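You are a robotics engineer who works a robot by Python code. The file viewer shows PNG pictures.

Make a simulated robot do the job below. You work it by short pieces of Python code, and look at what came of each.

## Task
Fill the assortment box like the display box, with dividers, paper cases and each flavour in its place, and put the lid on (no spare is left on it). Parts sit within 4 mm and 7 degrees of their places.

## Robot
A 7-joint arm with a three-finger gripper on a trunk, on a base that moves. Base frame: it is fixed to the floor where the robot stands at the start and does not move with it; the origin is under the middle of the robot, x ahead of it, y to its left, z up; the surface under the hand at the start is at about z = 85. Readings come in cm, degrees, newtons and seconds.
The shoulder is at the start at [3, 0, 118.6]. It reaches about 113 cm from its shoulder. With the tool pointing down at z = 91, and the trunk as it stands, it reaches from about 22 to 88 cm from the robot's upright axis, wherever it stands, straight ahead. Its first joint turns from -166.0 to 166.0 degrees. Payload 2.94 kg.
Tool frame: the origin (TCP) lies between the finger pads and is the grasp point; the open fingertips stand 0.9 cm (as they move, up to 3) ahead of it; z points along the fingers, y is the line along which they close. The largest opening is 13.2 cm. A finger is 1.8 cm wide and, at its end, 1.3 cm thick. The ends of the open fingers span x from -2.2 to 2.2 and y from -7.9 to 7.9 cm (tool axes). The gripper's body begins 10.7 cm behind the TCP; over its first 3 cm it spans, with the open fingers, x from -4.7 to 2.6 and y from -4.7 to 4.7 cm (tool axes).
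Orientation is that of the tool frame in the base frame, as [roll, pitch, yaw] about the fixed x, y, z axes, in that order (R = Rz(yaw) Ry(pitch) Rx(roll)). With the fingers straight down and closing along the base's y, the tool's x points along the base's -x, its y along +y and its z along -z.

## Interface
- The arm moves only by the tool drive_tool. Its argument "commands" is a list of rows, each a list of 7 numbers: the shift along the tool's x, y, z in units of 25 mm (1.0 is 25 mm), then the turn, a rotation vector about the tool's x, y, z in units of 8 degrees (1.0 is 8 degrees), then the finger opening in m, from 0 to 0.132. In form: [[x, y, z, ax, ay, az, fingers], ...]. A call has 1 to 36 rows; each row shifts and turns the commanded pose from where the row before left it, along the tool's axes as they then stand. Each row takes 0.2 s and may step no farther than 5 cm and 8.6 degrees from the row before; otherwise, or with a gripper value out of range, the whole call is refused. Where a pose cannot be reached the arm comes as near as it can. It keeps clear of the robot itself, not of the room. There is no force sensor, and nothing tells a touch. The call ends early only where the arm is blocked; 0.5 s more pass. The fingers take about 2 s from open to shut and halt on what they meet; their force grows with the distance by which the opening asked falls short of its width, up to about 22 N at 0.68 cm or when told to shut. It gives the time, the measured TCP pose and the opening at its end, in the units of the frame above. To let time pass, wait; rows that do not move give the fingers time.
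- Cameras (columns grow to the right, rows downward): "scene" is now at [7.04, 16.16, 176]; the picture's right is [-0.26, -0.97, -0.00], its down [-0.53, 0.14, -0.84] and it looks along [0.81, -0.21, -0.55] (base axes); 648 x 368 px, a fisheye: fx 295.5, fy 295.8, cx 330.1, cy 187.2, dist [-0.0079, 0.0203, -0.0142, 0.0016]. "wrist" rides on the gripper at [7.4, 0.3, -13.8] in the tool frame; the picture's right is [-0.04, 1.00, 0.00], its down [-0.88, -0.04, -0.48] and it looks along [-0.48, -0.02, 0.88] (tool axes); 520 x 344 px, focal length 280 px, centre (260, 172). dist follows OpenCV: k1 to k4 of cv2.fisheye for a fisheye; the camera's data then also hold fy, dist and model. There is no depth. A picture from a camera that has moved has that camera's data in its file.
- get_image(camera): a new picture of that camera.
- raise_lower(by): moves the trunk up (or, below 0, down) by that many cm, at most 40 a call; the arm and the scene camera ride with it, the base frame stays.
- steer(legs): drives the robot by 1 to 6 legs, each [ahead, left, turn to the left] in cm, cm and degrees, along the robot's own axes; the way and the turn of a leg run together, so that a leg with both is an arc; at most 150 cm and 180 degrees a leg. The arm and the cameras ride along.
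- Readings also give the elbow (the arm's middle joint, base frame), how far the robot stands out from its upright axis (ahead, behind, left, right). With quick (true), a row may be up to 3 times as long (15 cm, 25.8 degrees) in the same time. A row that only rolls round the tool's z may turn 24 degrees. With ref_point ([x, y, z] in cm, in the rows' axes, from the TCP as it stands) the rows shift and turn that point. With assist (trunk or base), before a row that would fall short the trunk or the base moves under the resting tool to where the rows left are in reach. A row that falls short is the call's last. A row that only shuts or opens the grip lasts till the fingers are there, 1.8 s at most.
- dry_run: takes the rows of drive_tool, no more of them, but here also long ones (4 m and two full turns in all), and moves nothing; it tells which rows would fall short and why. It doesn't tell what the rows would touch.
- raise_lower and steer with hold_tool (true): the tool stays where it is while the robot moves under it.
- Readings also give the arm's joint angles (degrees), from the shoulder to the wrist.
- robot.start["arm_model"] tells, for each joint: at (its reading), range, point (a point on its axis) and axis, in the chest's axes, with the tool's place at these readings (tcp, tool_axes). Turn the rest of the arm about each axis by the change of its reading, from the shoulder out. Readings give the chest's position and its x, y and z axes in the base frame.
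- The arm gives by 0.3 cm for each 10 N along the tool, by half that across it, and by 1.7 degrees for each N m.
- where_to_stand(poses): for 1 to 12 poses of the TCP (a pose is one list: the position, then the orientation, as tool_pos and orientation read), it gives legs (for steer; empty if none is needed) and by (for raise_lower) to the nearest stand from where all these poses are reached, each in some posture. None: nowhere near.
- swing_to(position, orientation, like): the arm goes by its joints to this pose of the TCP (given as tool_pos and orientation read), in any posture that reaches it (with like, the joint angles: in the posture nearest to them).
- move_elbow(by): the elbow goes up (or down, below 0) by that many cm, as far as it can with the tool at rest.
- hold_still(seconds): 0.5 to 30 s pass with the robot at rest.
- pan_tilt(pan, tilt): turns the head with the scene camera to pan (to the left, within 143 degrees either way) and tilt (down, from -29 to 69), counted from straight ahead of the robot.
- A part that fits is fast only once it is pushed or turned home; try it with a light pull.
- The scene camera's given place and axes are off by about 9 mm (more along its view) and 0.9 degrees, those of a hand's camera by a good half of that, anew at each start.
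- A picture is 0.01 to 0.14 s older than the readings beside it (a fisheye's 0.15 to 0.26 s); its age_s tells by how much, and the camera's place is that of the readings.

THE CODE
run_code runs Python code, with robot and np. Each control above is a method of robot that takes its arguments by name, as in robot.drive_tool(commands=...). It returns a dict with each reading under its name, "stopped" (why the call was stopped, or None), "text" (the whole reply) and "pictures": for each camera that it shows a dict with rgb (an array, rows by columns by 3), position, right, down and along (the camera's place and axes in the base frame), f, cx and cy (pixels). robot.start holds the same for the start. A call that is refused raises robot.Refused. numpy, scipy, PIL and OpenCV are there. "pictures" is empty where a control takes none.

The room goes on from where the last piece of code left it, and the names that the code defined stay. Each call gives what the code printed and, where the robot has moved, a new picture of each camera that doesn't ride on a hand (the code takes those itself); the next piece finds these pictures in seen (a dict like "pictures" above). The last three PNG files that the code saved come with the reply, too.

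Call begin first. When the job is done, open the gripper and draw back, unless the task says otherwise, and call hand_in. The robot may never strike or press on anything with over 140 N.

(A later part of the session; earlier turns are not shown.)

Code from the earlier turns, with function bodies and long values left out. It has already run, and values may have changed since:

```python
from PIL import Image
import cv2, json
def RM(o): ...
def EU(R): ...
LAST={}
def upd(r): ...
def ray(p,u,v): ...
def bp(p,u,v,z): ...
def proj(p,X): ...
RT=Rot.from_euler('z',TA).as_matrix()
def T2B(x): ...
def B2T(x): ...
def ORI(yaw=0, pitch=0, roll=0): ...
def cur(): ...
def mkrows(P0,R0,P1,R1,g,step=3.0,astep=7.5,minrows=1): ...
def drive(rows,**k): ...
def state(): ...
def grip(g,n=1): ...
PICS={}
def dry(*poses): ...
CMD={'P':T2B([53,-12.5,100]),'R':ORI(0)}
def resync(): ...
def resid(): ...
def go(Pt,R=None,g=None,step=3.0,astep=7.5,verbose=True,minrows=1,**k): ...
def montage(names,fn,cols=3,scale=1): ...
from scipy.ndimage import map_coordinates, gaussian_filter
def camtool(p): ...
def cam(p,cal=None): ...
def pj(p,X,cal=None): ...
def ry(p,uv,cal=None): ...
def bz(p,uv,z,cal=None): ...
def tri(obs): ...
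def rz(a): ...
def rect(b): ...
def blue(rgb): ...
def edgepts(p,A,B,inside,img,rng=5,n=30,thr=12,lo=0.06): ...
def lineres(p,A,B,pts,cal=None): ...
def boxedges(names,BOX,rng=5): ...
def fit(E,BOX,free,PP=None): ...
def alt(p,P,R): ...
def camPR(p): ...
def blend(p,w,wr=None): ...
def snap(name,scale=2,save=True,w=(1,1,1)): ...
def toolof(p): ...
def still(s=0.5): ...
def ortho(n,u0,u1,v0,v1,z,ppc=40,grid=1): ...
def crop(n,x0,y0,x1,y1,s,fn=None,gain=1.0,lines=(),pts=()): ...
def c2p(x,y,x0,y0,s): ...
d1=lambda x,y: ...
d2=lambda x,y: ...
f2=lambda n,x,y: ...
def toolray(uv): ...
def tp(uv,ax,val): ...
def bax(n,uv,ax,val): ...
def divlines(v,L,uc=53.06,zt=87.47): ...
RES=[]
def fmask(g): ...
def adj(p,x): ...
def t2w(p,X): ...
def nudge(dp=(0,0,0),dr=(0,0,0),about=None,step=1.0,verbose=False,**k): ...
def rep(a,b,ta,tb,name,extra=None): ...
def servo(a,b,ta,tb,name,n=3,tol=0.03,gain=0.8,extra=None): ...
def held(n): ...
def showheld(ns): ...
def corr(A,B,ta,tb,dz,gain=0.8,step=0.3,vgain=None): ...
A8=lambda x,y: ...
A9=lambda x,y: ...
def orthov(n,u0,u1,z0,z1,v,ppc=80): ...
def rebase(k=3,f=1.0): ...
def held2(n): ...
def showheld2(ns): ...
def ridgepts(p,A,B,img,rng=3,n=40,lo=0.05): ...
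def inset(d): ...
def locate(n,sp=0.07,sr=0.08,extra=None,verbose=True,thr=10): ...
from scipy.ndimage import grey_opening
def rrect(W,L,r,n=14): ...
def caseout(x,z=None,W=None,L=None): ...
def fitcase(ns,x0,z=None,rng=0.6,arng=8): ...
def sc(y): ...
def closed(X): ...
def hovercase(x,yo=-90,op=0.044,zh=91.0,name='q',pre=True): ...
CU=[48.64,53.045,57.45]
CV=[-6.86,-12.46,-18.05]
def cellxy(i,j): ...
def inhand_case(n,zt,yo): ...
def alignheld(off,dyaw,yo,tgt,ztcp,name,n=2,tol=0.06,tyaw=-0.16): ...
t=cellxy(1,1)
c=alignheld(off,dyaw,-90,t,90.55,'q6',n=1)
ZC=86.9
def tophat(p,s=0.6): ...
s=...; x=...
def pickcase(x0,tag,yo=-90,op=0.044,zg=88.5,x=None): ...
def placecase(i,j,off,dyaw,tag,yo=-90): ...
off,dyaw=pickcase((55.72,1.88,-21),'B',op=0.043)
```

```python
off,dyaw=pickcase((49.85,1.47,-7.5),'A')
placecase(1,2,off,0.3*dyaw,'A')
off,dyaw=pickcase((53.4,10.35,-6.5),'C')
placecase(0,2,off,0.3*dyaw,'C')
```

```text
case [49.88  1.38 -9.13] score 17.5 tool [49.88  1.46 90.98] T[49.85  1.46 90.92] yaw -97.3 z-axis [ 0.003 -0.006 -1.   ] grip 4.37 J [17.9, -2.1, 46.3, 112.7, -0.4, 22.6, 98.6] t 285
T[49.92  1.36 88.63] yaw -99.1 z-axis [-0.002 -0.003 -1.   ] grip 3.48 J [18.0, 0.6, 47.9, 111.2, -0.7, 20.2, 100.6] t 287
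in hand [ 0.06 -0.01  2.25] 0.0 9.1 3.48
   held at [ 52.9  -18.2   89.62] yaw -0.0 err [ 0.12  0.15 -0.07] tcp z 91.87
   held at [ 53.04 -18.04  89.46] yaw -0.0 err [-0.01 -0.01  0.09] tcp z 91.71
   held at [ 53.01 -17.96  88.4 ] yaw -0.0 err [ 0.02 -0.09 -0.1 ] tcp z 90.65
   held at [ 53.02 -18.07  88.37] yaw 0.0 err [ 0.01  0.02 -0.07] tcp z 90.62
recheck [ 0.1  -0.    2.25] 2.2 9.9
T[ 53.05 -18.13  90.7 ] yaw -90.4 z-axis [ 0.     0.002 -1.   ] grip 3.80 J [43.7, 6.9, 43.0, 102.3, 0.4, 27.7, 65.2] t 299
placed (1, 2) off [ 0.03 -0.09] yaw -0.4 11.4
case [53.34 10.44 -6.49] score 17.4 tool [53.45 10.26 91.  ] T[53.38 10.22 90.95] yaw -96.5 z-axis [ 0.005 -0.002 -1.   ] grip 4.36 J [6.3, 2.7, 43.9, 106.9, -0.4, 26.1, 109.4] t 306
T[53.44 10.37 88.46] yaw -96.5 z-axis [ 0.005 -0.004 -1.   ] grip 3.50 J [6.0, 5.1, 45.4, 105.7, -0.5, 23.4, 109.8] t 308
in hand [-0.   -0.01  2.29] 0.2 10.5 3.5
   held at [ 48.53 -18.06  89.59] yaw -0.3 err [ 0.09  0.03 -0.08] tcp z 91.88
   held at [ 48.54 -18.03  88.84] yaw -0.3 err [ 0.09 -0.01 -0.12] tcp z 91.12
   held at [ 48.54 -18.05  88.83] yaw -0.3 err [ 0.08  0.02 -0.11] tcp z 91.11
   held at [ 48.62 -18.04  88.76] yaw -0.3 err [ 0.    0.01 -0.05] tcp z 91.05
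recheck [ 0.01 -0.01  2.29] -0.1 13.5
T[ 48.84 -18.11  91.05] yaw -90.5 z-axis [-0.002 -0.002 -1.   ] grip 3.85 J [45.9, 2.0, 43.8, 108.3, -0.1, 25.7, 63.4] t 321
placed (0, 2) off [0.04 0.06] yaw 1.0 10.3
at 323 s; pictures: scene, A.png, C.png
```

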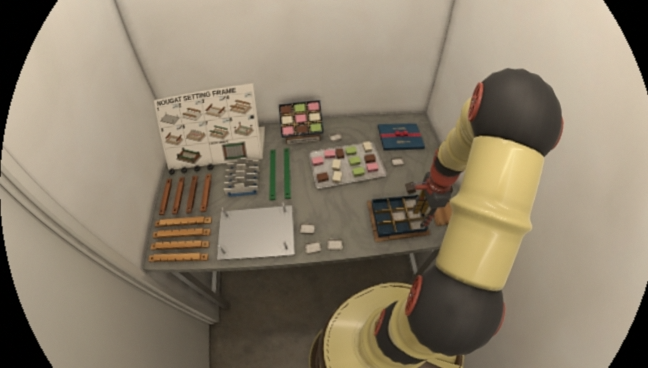

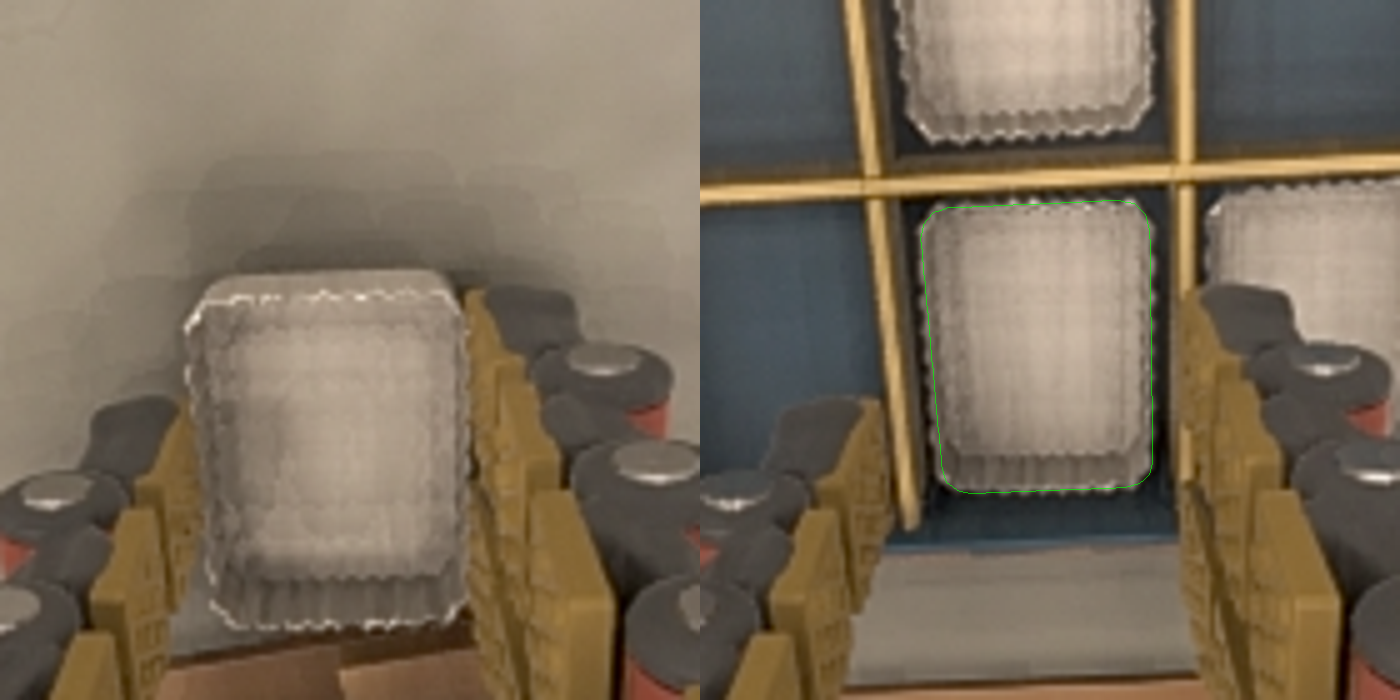

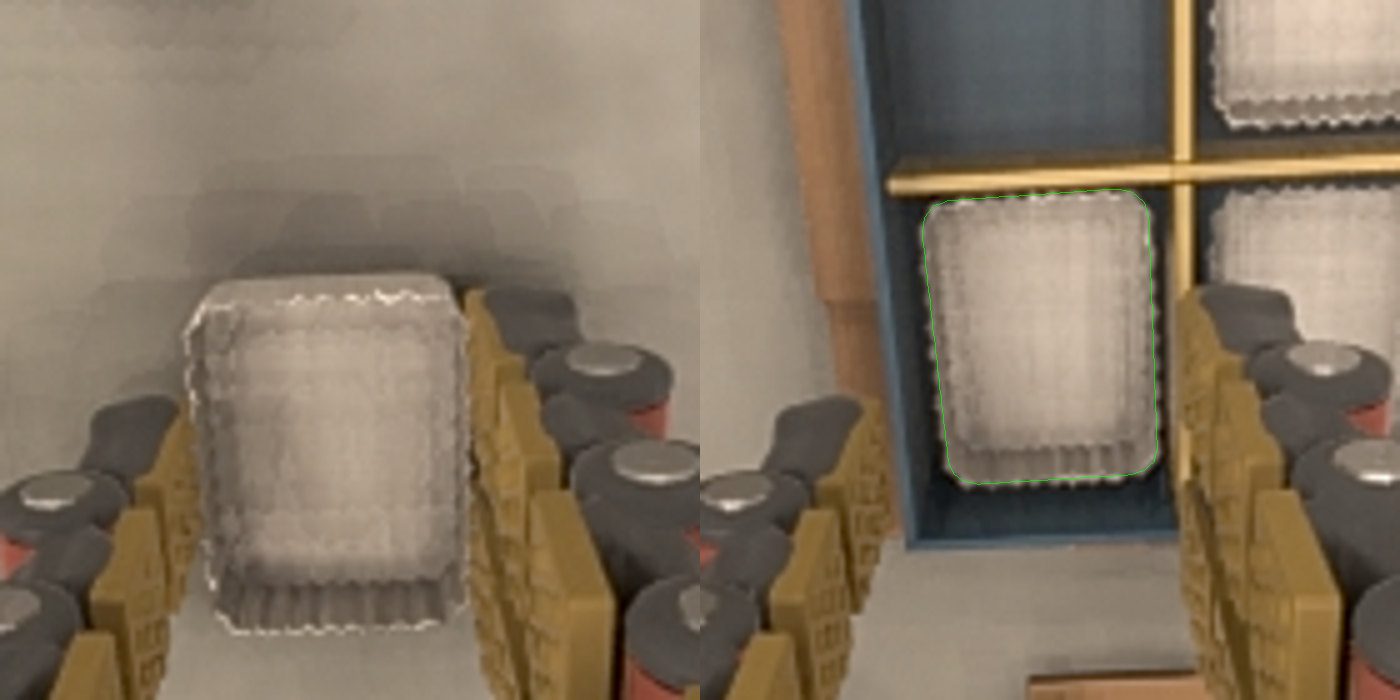

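```python
off,dyaw=pickcase((45.56,10.48,-6.3),'D')
placecase(2,1,off,0.3*dyaw,'D')
off,dyaw=pickcase((52.33,18.9,-10.5),'F')
placecase(0,1,off,0.3*dyaw,'F')
off,dyaw=pickcase((45.3,17.52,6.5),'E')
placecase(2,0,off,0.3*dyaw,'E')
```

```text
case [45.56 10.47 -6.73] score 17.0 tool [45.59 10.31 91.  ] T[45.58 10.21 91.04] yaw -96.2 z-axis [ 0.003 -0.004 -1.   ] grip 4.36 J [3.3, -4.9, 46.1, 117.4, -0.7, 21.3, 112.4] t 328
T[45.5  10.61 88.54] yaw -96.8 z-axis [ 0.     0.003 -1.   ] grip 3.48 J [3.1, -2.3, 48.1, 115.8, 0.4, 18.2, 112.2] t 330
in hand [-0.16 -0.01  2.25] -0.5 10.7 3.48
   held at [ 57.49 -12.46  89.47] yaw -0.5 err [-0.04 -0.01  0.09] tcp z 91.71
   held at [ 57.5  -12.6   88.82] yaw -0.4 err [-0.05  0.13 -0.06] tcp z 91.06
   held at [ 57.46 -12.56  88.78] yaw -0.5 err [-0.01  0.08 -0.03] tcp z 91.03
   held at [ 57.41 -12.49  88.8 ] yaw -0.6 err [ 0.04  0.01 -0.04] tcp z 91.04
recheck [-0.17 -0.04  2.25] -1.7 9.9
T[ 57.41 -12.13  91.18] yaw -90.3 z-axis [-0.002 -0.003 -1.   ] grip 3.85 J [34.9, 8.7, 40.8, 100.6, -0.2, 29.8, 74.5] t 342
placed (2, 1) off [-0.03  0.07] yaw 1.0 6.9
case [ 52.28  18.92 -10.07] score 16.4 tool [52.44 18.85 91.02] T[52.48 18.93 90.99] yaw -100.7 z-axis [ 0.003 -0.004 -1.   ] grip 4.36 J [-5.0, 5.2, 42.2, 105.0, -0.6, 27.2, 125.1] t 349
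T[52.21 19.02 88.58] yaw -100.2 z-axis [ 0.003 -0.006 -1.   ] grip 3.47 J [-5.3, 7.4, 43.6, 104.1, -0.9, 24.6, 125.1] t 352
in hand [ 0.03 -0.01  2.33] -1.1 12.0 3.47
   held at [ 48.74 -12.44  89.74] yaw -0.3 err [-0.1  -0.01 -0.28] tcp z 92.08
   held at [ 48.55 -12.44  89.37] yaw -0.3 err [ 0.09 -0.01  0.1 ] tcp z 91.70
   held at [ 48.62 -12.44  88.75] yaw -0.3 err [ 0.01 -0.   -0.08] tcp z 91.08
recheck [ 0.01 -0.01  2.33] 0.2 11.2
T[ 48.81 -12.4   91.07] yaw -89.9 z-axis [-0.002 -0.003 -1.   ] grip 3.85 J [38.6, 0.0, 43.8, 112.0, -0.3, 24.1, 70.4] t 364
placed (0, 1) off [0.08 0.11] yaw -2.0 10.9
case [45.36 17.54  6.48] score 16.5 tool [45.29 17.55 91.19] T[45.23 17.52 91.27] yaw -83.3 z-axis [ 0.004 -0.001 -1.   ] grip 4.35 J [-7.6, -2.3, 44.3, 115.0, -0.4, 22.6, 110.2] t 371
T[45.19 17.6  88.63] yaw -83.3 z-axis [ 0.004 -0.003 -1.   ] grip 3.46 J [-7.7, 0.4, 46.3, 113.6, -0.6, 19.5, 110.5] t 374
in hand [-0.02 -0.01  2.27] -0.9 9.6 3.46
   held at [57.59 -6.8  89.79] yaw -0.7 err [-0.13 -0.07 -0.26] tcp z 92.06
   held at [57.56 -7.01 89.44] yaw -0.6 err [-0.1   0.14  0.09] tcp z 91.71
   held at [57.56 -6.95 88.83] yaw -0.6 err [-0.09  0.08 -0.1 ] tcp z 91.10
   held at [57.48 -6.9  88.7 ] yaw -0.7 err [-0.01  0.03  0.03] tcp z 90.97
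recheck [-0.03 -0.01  2.27] 1.4 9.5
T[57.45 -6.85 91.01] yaw -89.9 z-axis [ 0.005 -0.002 -1.   ] grip 3.82 J [28.5, 7.7, 40.7, 102.8, 0.1, 28.3, 80.1] t 387
placed (2, 0) off [0.02 0.19] yaw 0.6 13.1
at 389 s; pictures: scene, D.png, F.png, E.png
```

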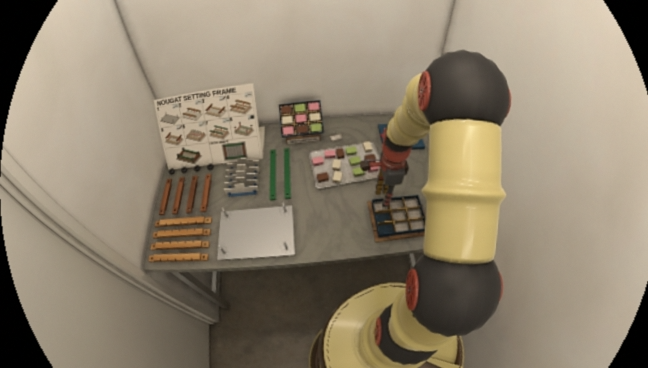

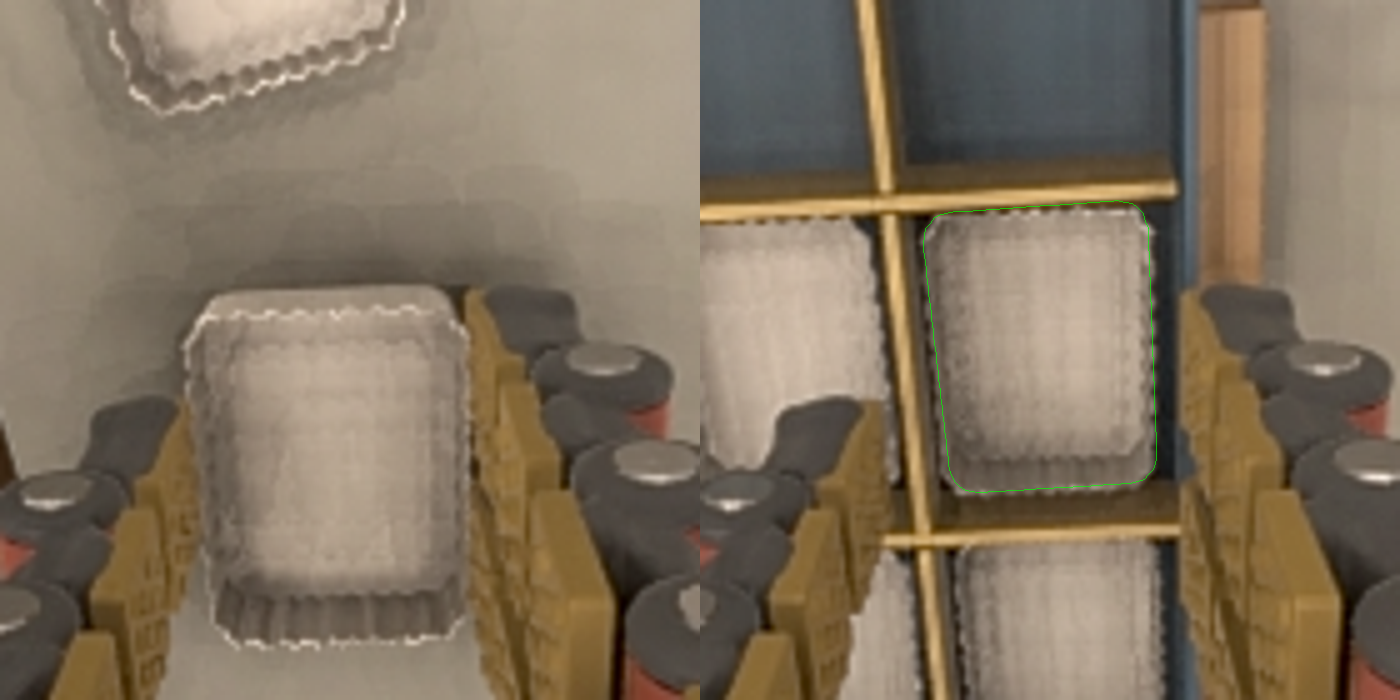

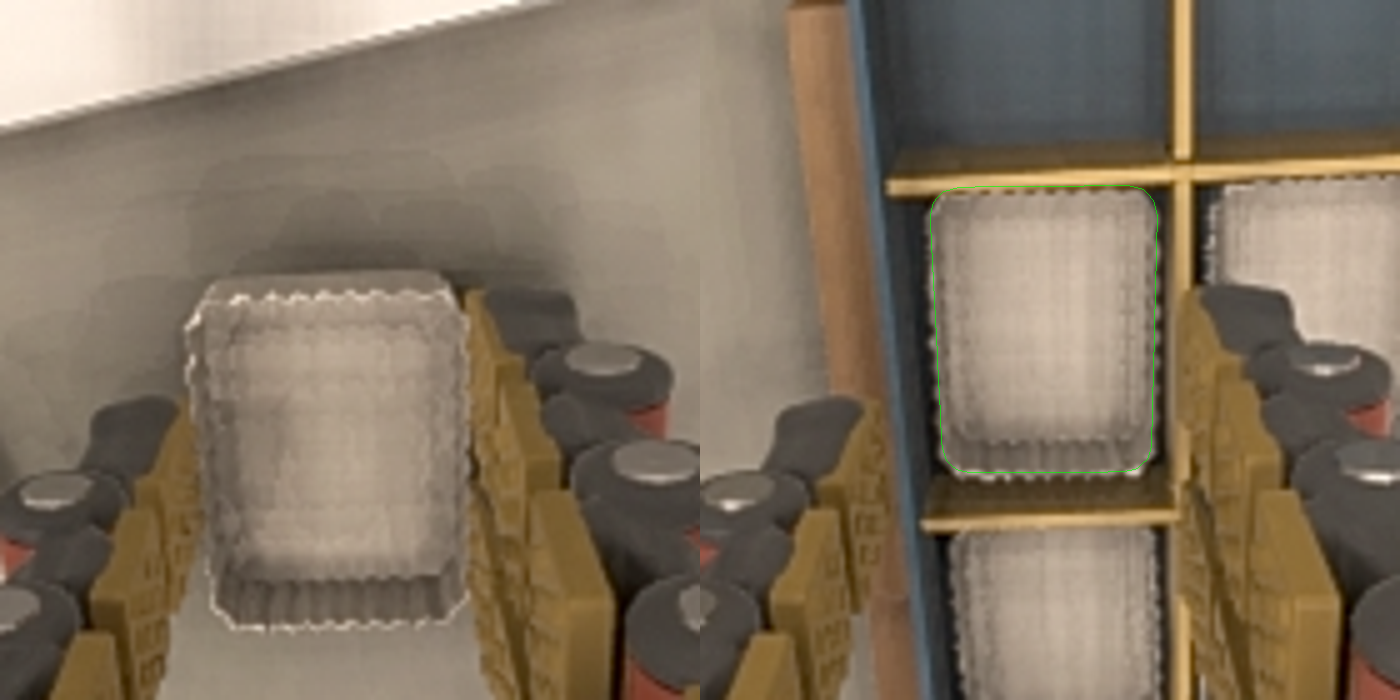

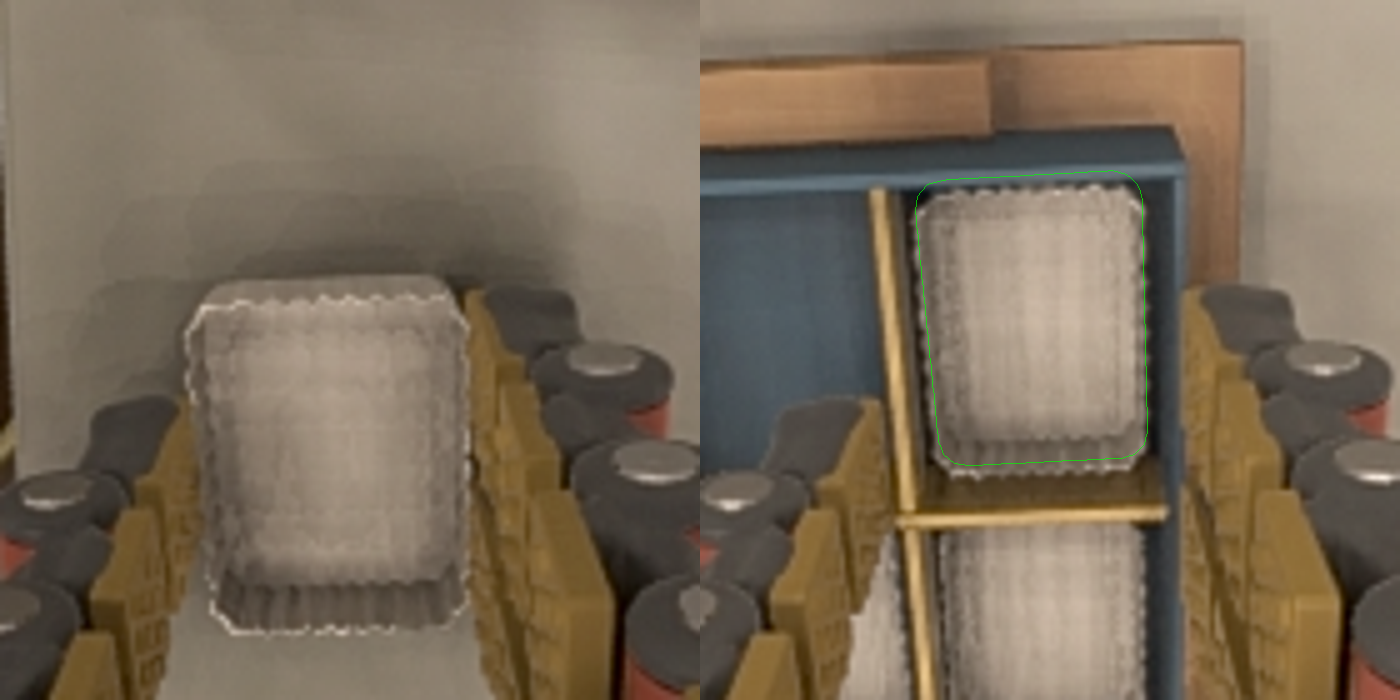

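```python
go([60,-8,99],ORI(-45),g=0.132)
go([76,-17,100],ORI(0,8)); grip(0.132); still(); snap('r1',save=False)
go([80,-1,100],ORI(0,8)); still(); snap('r2',save=False)
go([85,1,102],ORI(0,-5)); still(); snap('r3',save=False)
go([86,-21,100],ORI(0,-5)); still(); snap('r4',save=False)
montage(['r1','r2','r3','r4'],'m3.png',2,1.5)
```

```text
T[60.02 -8.   99.25] yaw -44.9 z-axis [ 0.002 -0.002 -1.   ] grip 13.16 J [29.3, 4.5, 34.9, 100.9, 0.0, 39.4, 34.4] t 391 | res [0.02 0.   0.25] [-0.1 -0.1  0.1]
T[ 76.   -17.17 100.41] yaw 0.1 z-axis [-0.136 -0.002 -0.991] grip 13.16 J [33.6, 33.1, 22.2, 68.0, -2.4, 64.1, -13.8] t 393 | res [-0.   -0.17  0.41] [-0.1 -0.2  0.1]
T[ 76.14 -17.04 100.2 ] yaw 0.0 z-axis [-0.136 -0.003 -0.991] grip 13.16 J [33.6, 33.1, 22.2, 68.0, -2.4, 64.0, -13.7] t 393
T[ 79.86  -1.17 100.41] yaw 0.0 z-axis [-0.139 -0.003 -0.99 ] grip 13.16 J [20.4, 35.5, 20.9, 65.1, -0.5, 66.0, -1.4] t 395 | res [-0.14 -0.17  0.41] [-0.2  0.   0. ]
T[ 84.86   0.86 102.13] yaw 0.1 z-axis [ 0.087  0.002 -0.996] grip 13.16 J [18.9, 32.3, 22.2, 66.1, 0.1, 54.0, -0.2] t 397 | res [-0.14 -0.14  0.13] [0.1 0.  0.1]
T[ 85.83 -20.87 100.26] yaw 0.1 z-axis [ 0.087  0.004 -0.996] grip 13.16 J [35.7, 40.5, 19.3, 57.9, 1.9, 57.1, -17.9] t 400 | res [-0.17  0.13  0.26] [0.2 0.  0.1]
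at 401 s; pictures: scene, m3.png
```

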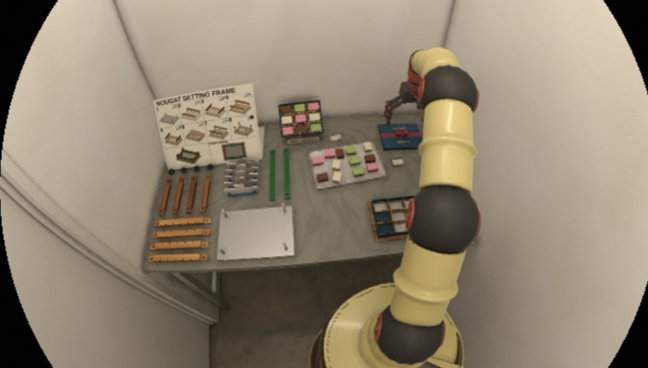

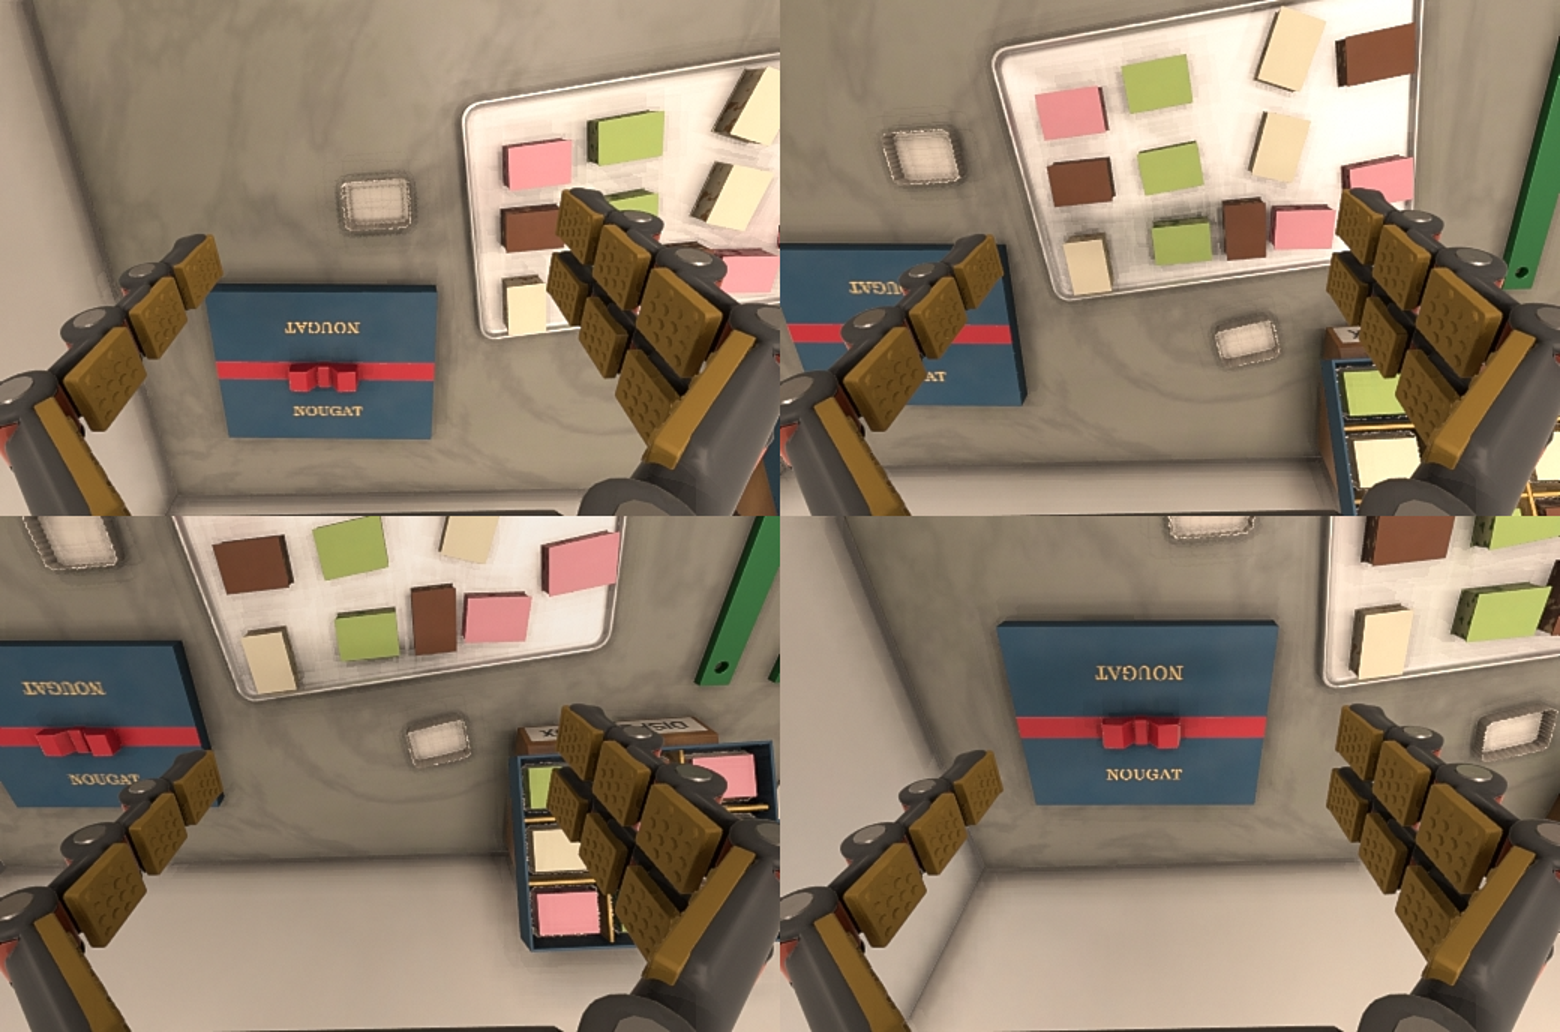

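```python
print(np.mean(RES[-5:],0).round(2))
M=lambda n,x,y:(n,((x-(780 if n in('r2','r4') else 0))/1.5-0.5,(y-(516 if n in('r3','r4') else 0))/1.5-0.5))
H0=bz(PICS['r1'],M('r1',376,206)[1],86.25)[0]; I0=bz(PICS['r3'],M('r3',438,744)[1],86.25)[0]
for n in ('r1','r2'): print('H',fitcase(n,(H0[0],H0[1],-3)))
for n in ('r2','r3','r4'): print('I',fitcase(n,(I0[0],I0[1],8)))
print('disp near right',tri([M('r2',1322,361),M('r3',516,760),('a8',(200,156.5)),('a7',(319,246))]))
print('disp far right',tri([M('r3',529,951),('a8',(210,257))]))
print('back wall',bz(PICS['r3'],M('r3',300,862)[1],85).round(1),bz(PICS['r4'],M('r4',1200,868)[1],85).round(1))
print('lid near left',tri([M('r1',438,293),M('r4',1279,626),M('r3',170,645),M('r2',993,249)]))
print('lid far left',tri([M('r1',431,439),M('r4',1255,804),M('r2',1021,406)]))
print('lid far right',tri([M('r1',229,438),M('r4',1035,805),M('r3',17,807)]))
print('bow',tri([M('r1',289,391),M('r4',1103,748),M('r3',40,757)]))
Image.fromarray(np.array(ortho('r2',66,97,-20,17,87.0,36))).save('m.png')
```

```text
[-0.08 -0.07  0.29 -0.03 -0.07  0.09]
H (array([ 77.30640455, -18.06877626,   1.58193308]), np.float64(17.449646288928708))
H (array([ 77.20145963, -18.02360396,   1.27323487]), np.float64(18.425294538302097))
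I (array([92.78248616,  4.56786947, 12.69133437]), np.float64(14.46172537142674))
I (array([92.82079985,  4.62464316, 12.66334023]), np.float64(12.992126305613175))
I (array([92.95395728,  4.51146797, 13.17423399]), np.float64(13.846997097701108))
disp near right (array([92.19764167,  9.55075868, 89.68656441]), [array([2.5, 0.7]), array([-2.7, -0.8]), array([ 0.5, -1.4]), array([-0.2,  1.5])])
disp far right (array([102.34265483,   9.85377422,  98.34689236]), [array([0.4, 1. ]), array([-0.2, -0.7])])
back wall [[106.5  -9.   85. ]] [[106.9 -18.8  85. ]]
lid near left (array([ 83.89618832, -13.90759401,  86.90927366]), [array([-0.6, -0. ]), array([ 0.5, -2.4]), array([-0.8,  0.6]), array([1.3, 1.3])])
lid far left (array([ 97.9372904 , -14.46181769,  86.68906525]), [array([0. , 0.3]), array([-0.1, -0.9]), array([0.1, 0.5])])
lid far right (array([ 97.31307505, -32.0737968 ,  86.66432134]), [array([-0.4, -0.1]), array([ 0.5, -0.7]), array([-0. ,  0.7])])
bow (array([ 91.27479488, -25.56638244,  88.441186  ]), [array([-0.3,  0.9]), array([ 0. , -0.8]), array([ 0.4, -0.1])])
at 401 s; pictures: m.png
```

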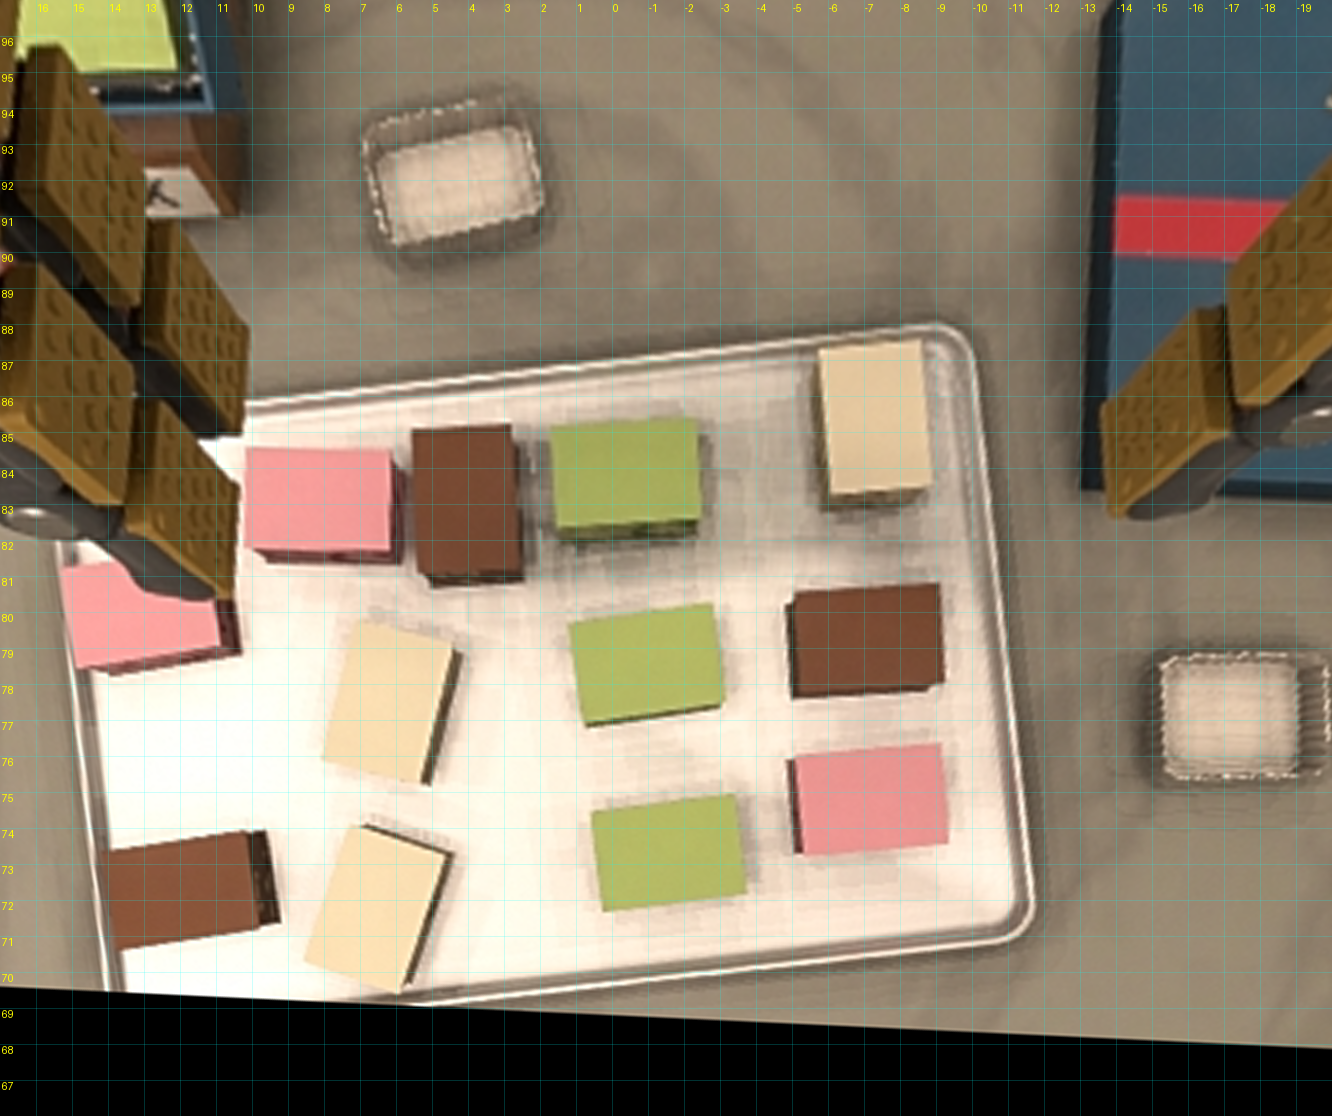

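```python
rebase(5,0.5)
grip(0.044)
go([78,-18,97],ORI(-45))
off,dyaw=pickcase((77.25,-18.05,1.4),'H')
placecase(0,0,off,0.3*dyaw,'H')
go([80,0,97],ORI(-80),g=0.044)
x,s=hovercase((92.85,4.57,12.7),name='Ih')
crop('Ih',100,0,420,260,4,'m.png',lines=[closed(caseout(x))]);
```

```text
rebase [-0.04 -0.03  0.15 -0.01 -0.03  0.05]
T[ 85.91 -20.96 100.26] yaw 0.1 z-axis [ 0.089  0.004 -0.996] grip 4.48 J [35.8, 40.4, 19.4, 58.1, 2.0, 56.9, -18.0] t 402
T[ 77.88 -18.02  97.28] yaw -45.2 z-axis [ 0.001  0.001 -1.   ] grip 4.48 J [34.8, 31.9, 25.2, 70.0, 0.2, 52.6, 29.1] t 404 | res [-0.12 -0.02  0.28] [ 0.1 -0.1 -0.2]
case [ 77.33 -17.94   1.22] score 16.2 tool [ 77.18 -18.16  91.12] T[ 77.15 -18.25  91.17] yaw -88.4 z-axis [-0.002  0.002 -1.   ] grip 4.48 J [35.1, 34.8, 27.6, 70.2, 0.2, 47.2, 72.1] t 407
T[ 77.35 -17.94  88.77] yaw -88.8 z-axis [ 0.002  0.002 -1.   ] grip 3.50 J [34.9, 36.7, 28.4, 69.6, 0.3, 44.9, 72.5] t 411
in hand [-0.09 -0.01  2.32] -2.2 10.8 3.5
   held at [48.6  -6.88 89.64] yaw -0.0 err [ 0.05  0.03 -0.15] tcp z 91.95
   held at [48.67 -6.85 89.46] yaw 0.0 err [-0.01  0.    0.03] tcp z 91.77
   held at [48.74 -6.94 88.77] yaw 0.0 err [-0.08  0.1  -0.09] tcp z 91.09
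   held at [48.62 -6.84 88.73] yaw -0.1 err [ 0.03 -0.   -0.05] tcp z 91.05
recheck [-0.15  0.02  2.32] -0.3 9.3
T[48.74 -6.63 91.17] yaw -89.8 z-axis [-0.002 -0.    -1.   ] grip 3.83 J [30.5, -1.7, 44.1, 114.5, 0.1, 23.0, 78.0] t 423
placed (0, 0) off [-0.    0.16] yaw -0.6 13.6
T[7.998e+01 6.000e-02 9.716e+01] yaw -80.0 z-axis [ 0.006 -0.006 -1.   ] grip 4.35 J [19.5, 30.7, 25.8, 71.2, -0.2, 51.7, 79.4] t 429 | res [-0.02  0.06  0.16] [-0.3 -0.4  0. ]
case [92.86  4.78 12.6 ] score 16.1 tool [92.88  4.41 91.18] T[92.9   4.38 91.2 ] yaw -77.6 z-axis [ 0.004 -0.003 -1.   ] grip 4.35 J [16.4, 58.0, 14.3, 43.7, -0.1, 63.4, 80.0] t 432
at 433 s; pictures: scene, H.png, m.png
```

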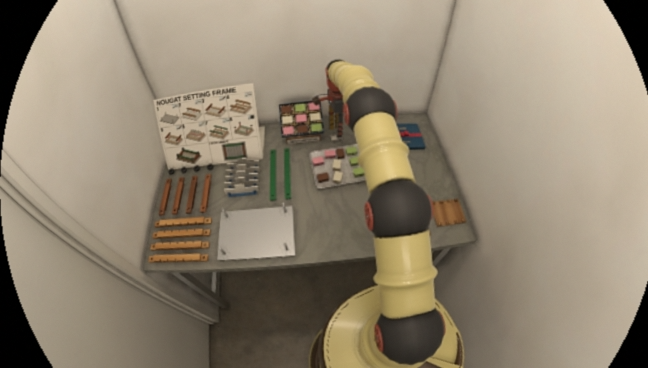

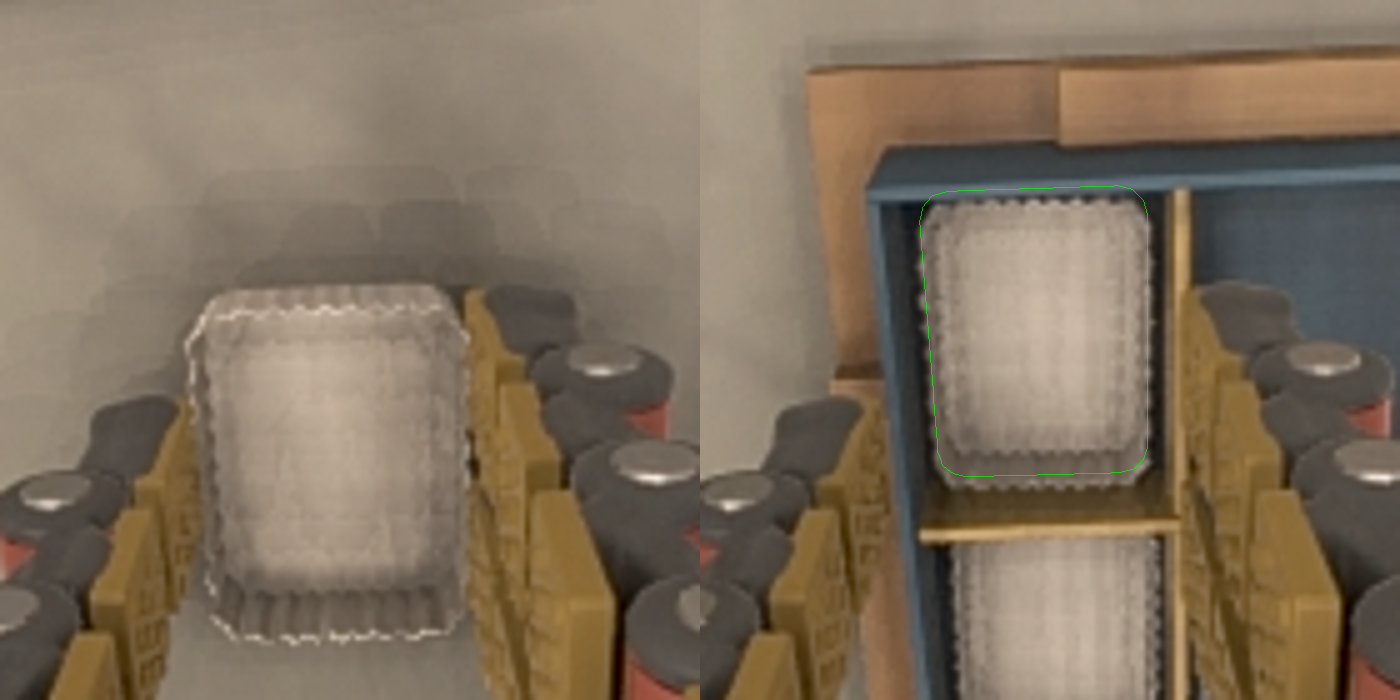

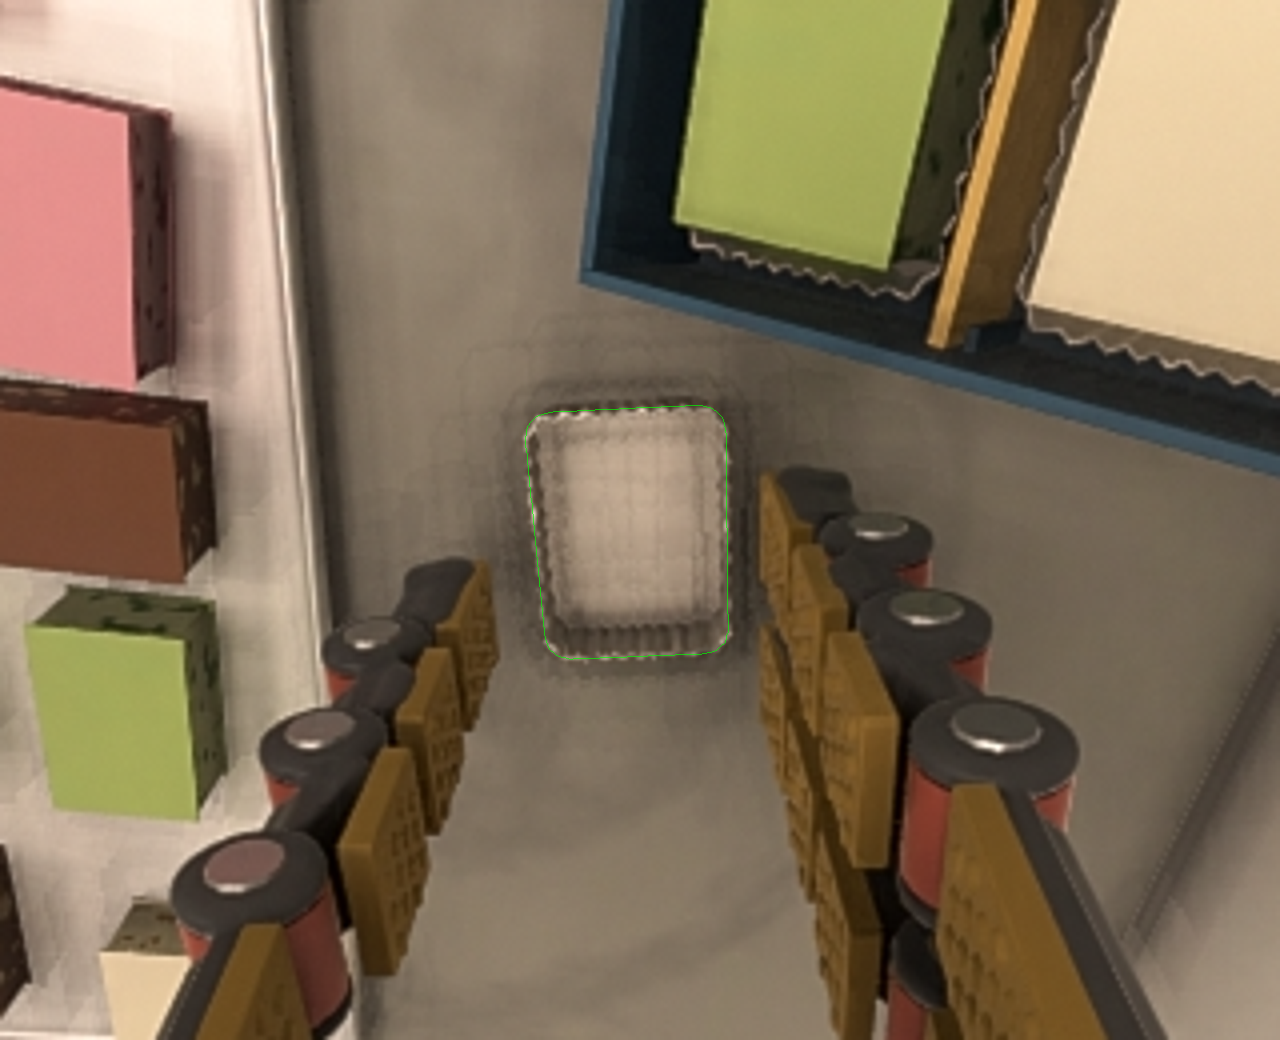

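```python
off,dyaw=pickcase(x,'I',zg=88.4,x=x)
placecase(1,0,off,0.3*dyaw,'I')
go([56,-12.5,98],ORI(0,12),g=0.132); grip(0.132); still(); snap('s1',save=False); locate('s1')
Ls=[closed(caseout([*cellxy(i,j),-0.16],z=ZC)) for i in range(3) for j in range(3)]
crop('s1L',130,20,390,220,5,'m.png',gain=1.3,lines=Ls);
```

```text
T[92.92  4.9  88.48] yaw -77.6 z-axis [ 0.002 -0.001 -1.   ] grip 3.49 J [16.1, 60.2, 14.6, 42.7, -0.1, 62.0, 80.3] t 436
in hand [-0.09 -0.01  2.18] -1.2 9.0 3.49
   held at [53.16 -6.81 89.94] yaw -0.6 err [-0.1  -0.05 -0.32] tcp z 92.12
   held at [53.04 -6.85 89.67] yaw -0.5 err [ 0.02 -0.01 -0.04] tcp z 91.84
   held at [53.16 -6.88 88.41] yaw -0.6 err [-0.1   0.02 -0.04] tcp z 90.59
   held at [53.05 -6.88 88.4 ] yaw -0.5 err [ 0.01  0.02 -0.03] tcp z 90.58
recheck [-0.13 -0.02  2.18] 1.4 6.6
T[52.97 -6.72 90.66] yaw -90.0 z-axis [ 0.003 -0.003 -1.   ] grip 3.84 J [29.3, 3.0, 43.2, 108.6, 0.1, 24.7, 79.4] t 449
placed (1, 0) off [0.07 0.15] yaw -0.4 13.0
T[ 55.96 -12.6   98.39] yaw 0.2 z-axis [-0.206  0.006 -0.978] grip 13.21 J [34.2, 9.2, 33.6, 97.8, -3.6, 50.9, -13.1] t 454 | res [-0.04 -0.1   0.39] [ 0.4 -0.1  0.1]
T[ 55.91 -12.58  98.41] yaw 0.0 z-axis [-0.206  0.005 -0.978] grip 13.21 J [34.2, 9.1, 33.6, 97.8, -3.6, 50.8, -12.8] t 454
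locate s1 [ 0.01 -0.1   0.04 -0.03  0.01 -0.08] [('0', 40, 0.0), ('1', 23, 0.0), ('3', 21, -0.0)]
at 455 s; pictures: scene, I.png, m.png
```

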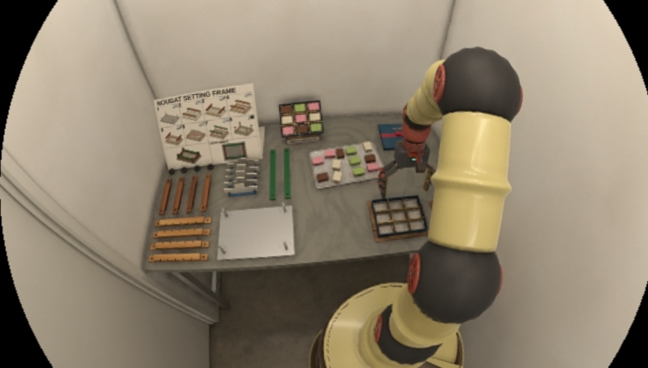

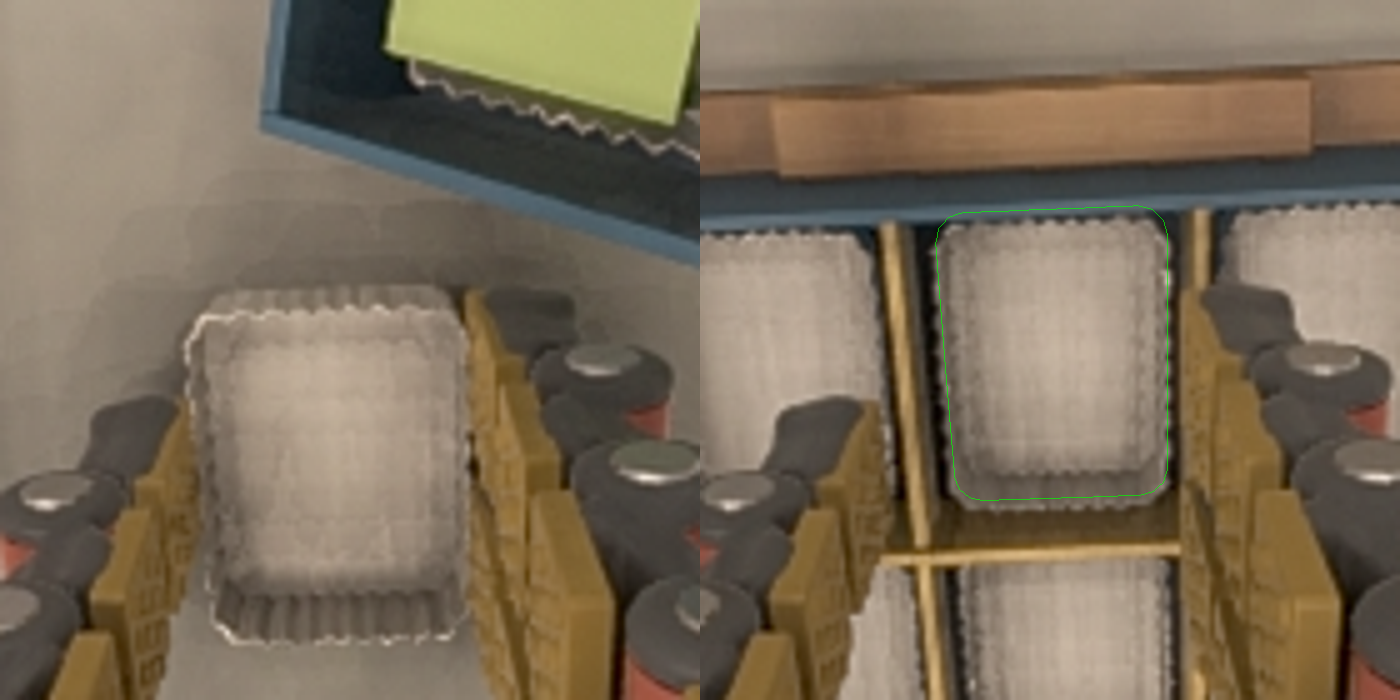

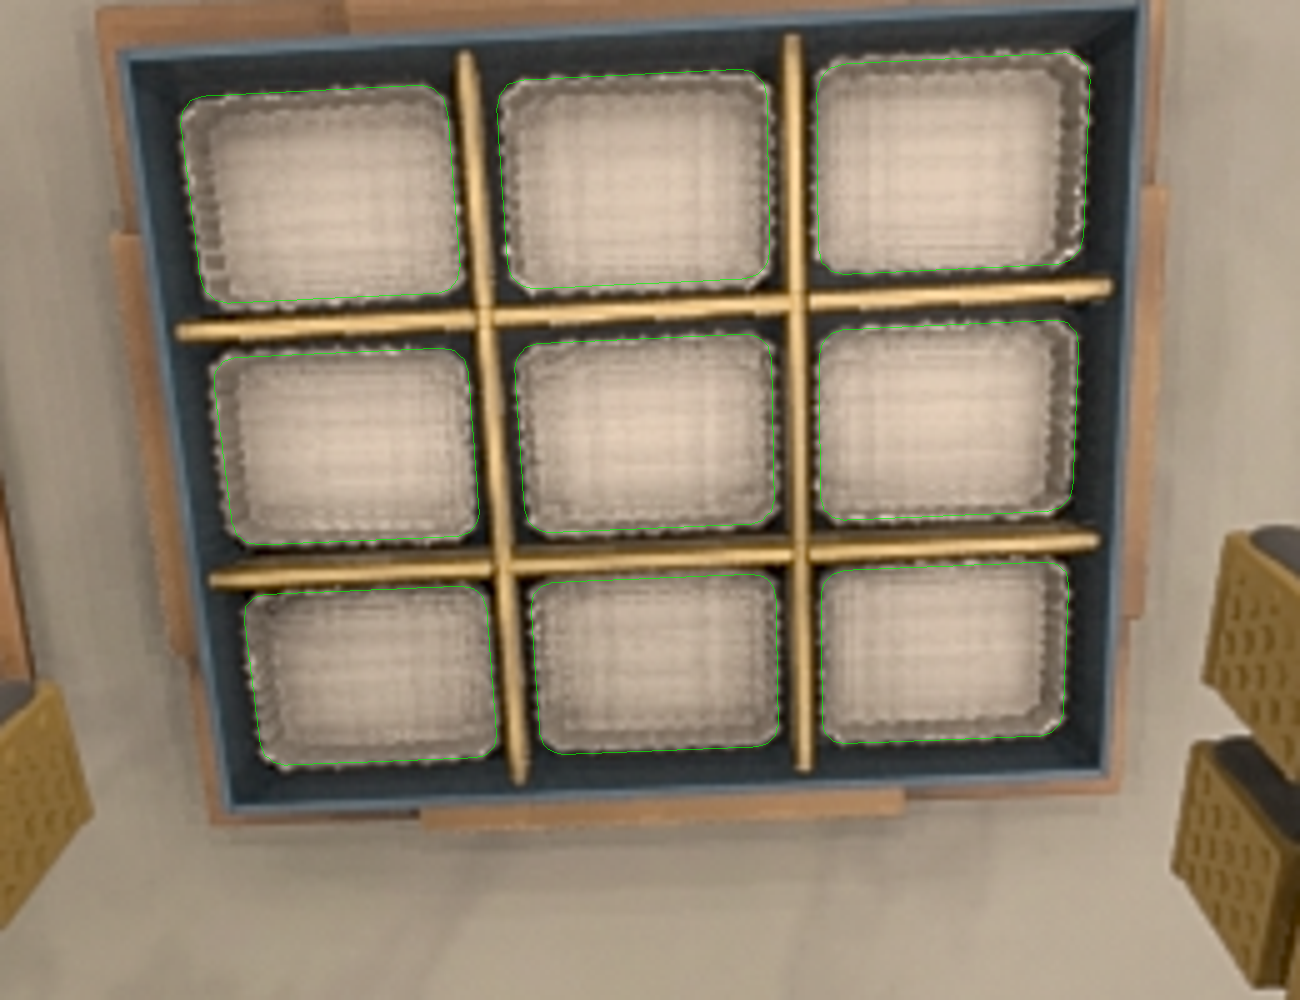

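```python
rebase(1,0.3)
go([80,2,101],ORI(0,12)); still(); snap('n1',save=False)
go([72,2,101],ORI(0,-3)); still(); snap('n2',save=False)
go([77,1,102],ORI(-90,5)); still(); snap('n3',save=False)
print(np.mean(RES[-3:],0).round(2))
Image.fromarray(np.hstack([np.array(ortho(n,67,89,-12,17,87.0,26)) for n in ('n1','n2')])).save('m.png')
ortho('n3',67,89,-12,17,87.0,40).save('m2.png')
```

```text
rebase [-0.01 -0.03  0.12  0.12 -0.03  0.04]
T[ 80.26   1.95 101.26] yaw 0.0 z-axis [-0.208  0.003 -0.978] grip 13.21 J [18.2, 38.9, 18.8, 61.1, 0.4, 72.9, 0.6] t 457 | res [ 0.26 -0.05  0.26] [ 0.2  0.  -0. ]
T[ 71.91   1.76 101.16] yaw -0.3 z-axis [ 0.058 -0.002 -0.998] grip 13.21 J [18.0, 15.0, 30.6, 86.2, -0.1, 44.7, 1.2] t 460 | res [-0.09 -0.24  0.16] [-0.1 -0.3 -0.3]
T[ 76.91   1.04 102.12] yaw -90.3 z-axis [ 0.006  0.087 -0.996] grip 13.21 J [20.8, 24.0, 25.8, 76.3, 6.3, 53.8, 84.6] t 464 | res [-0.09  0.04  0.12] [-0.  -0.3 -0.3]
[ 0.03 -0.08  0.18  0.03 -0.2  -0.22]
at 464 s; pictures: scene, m.png, m2.png
```

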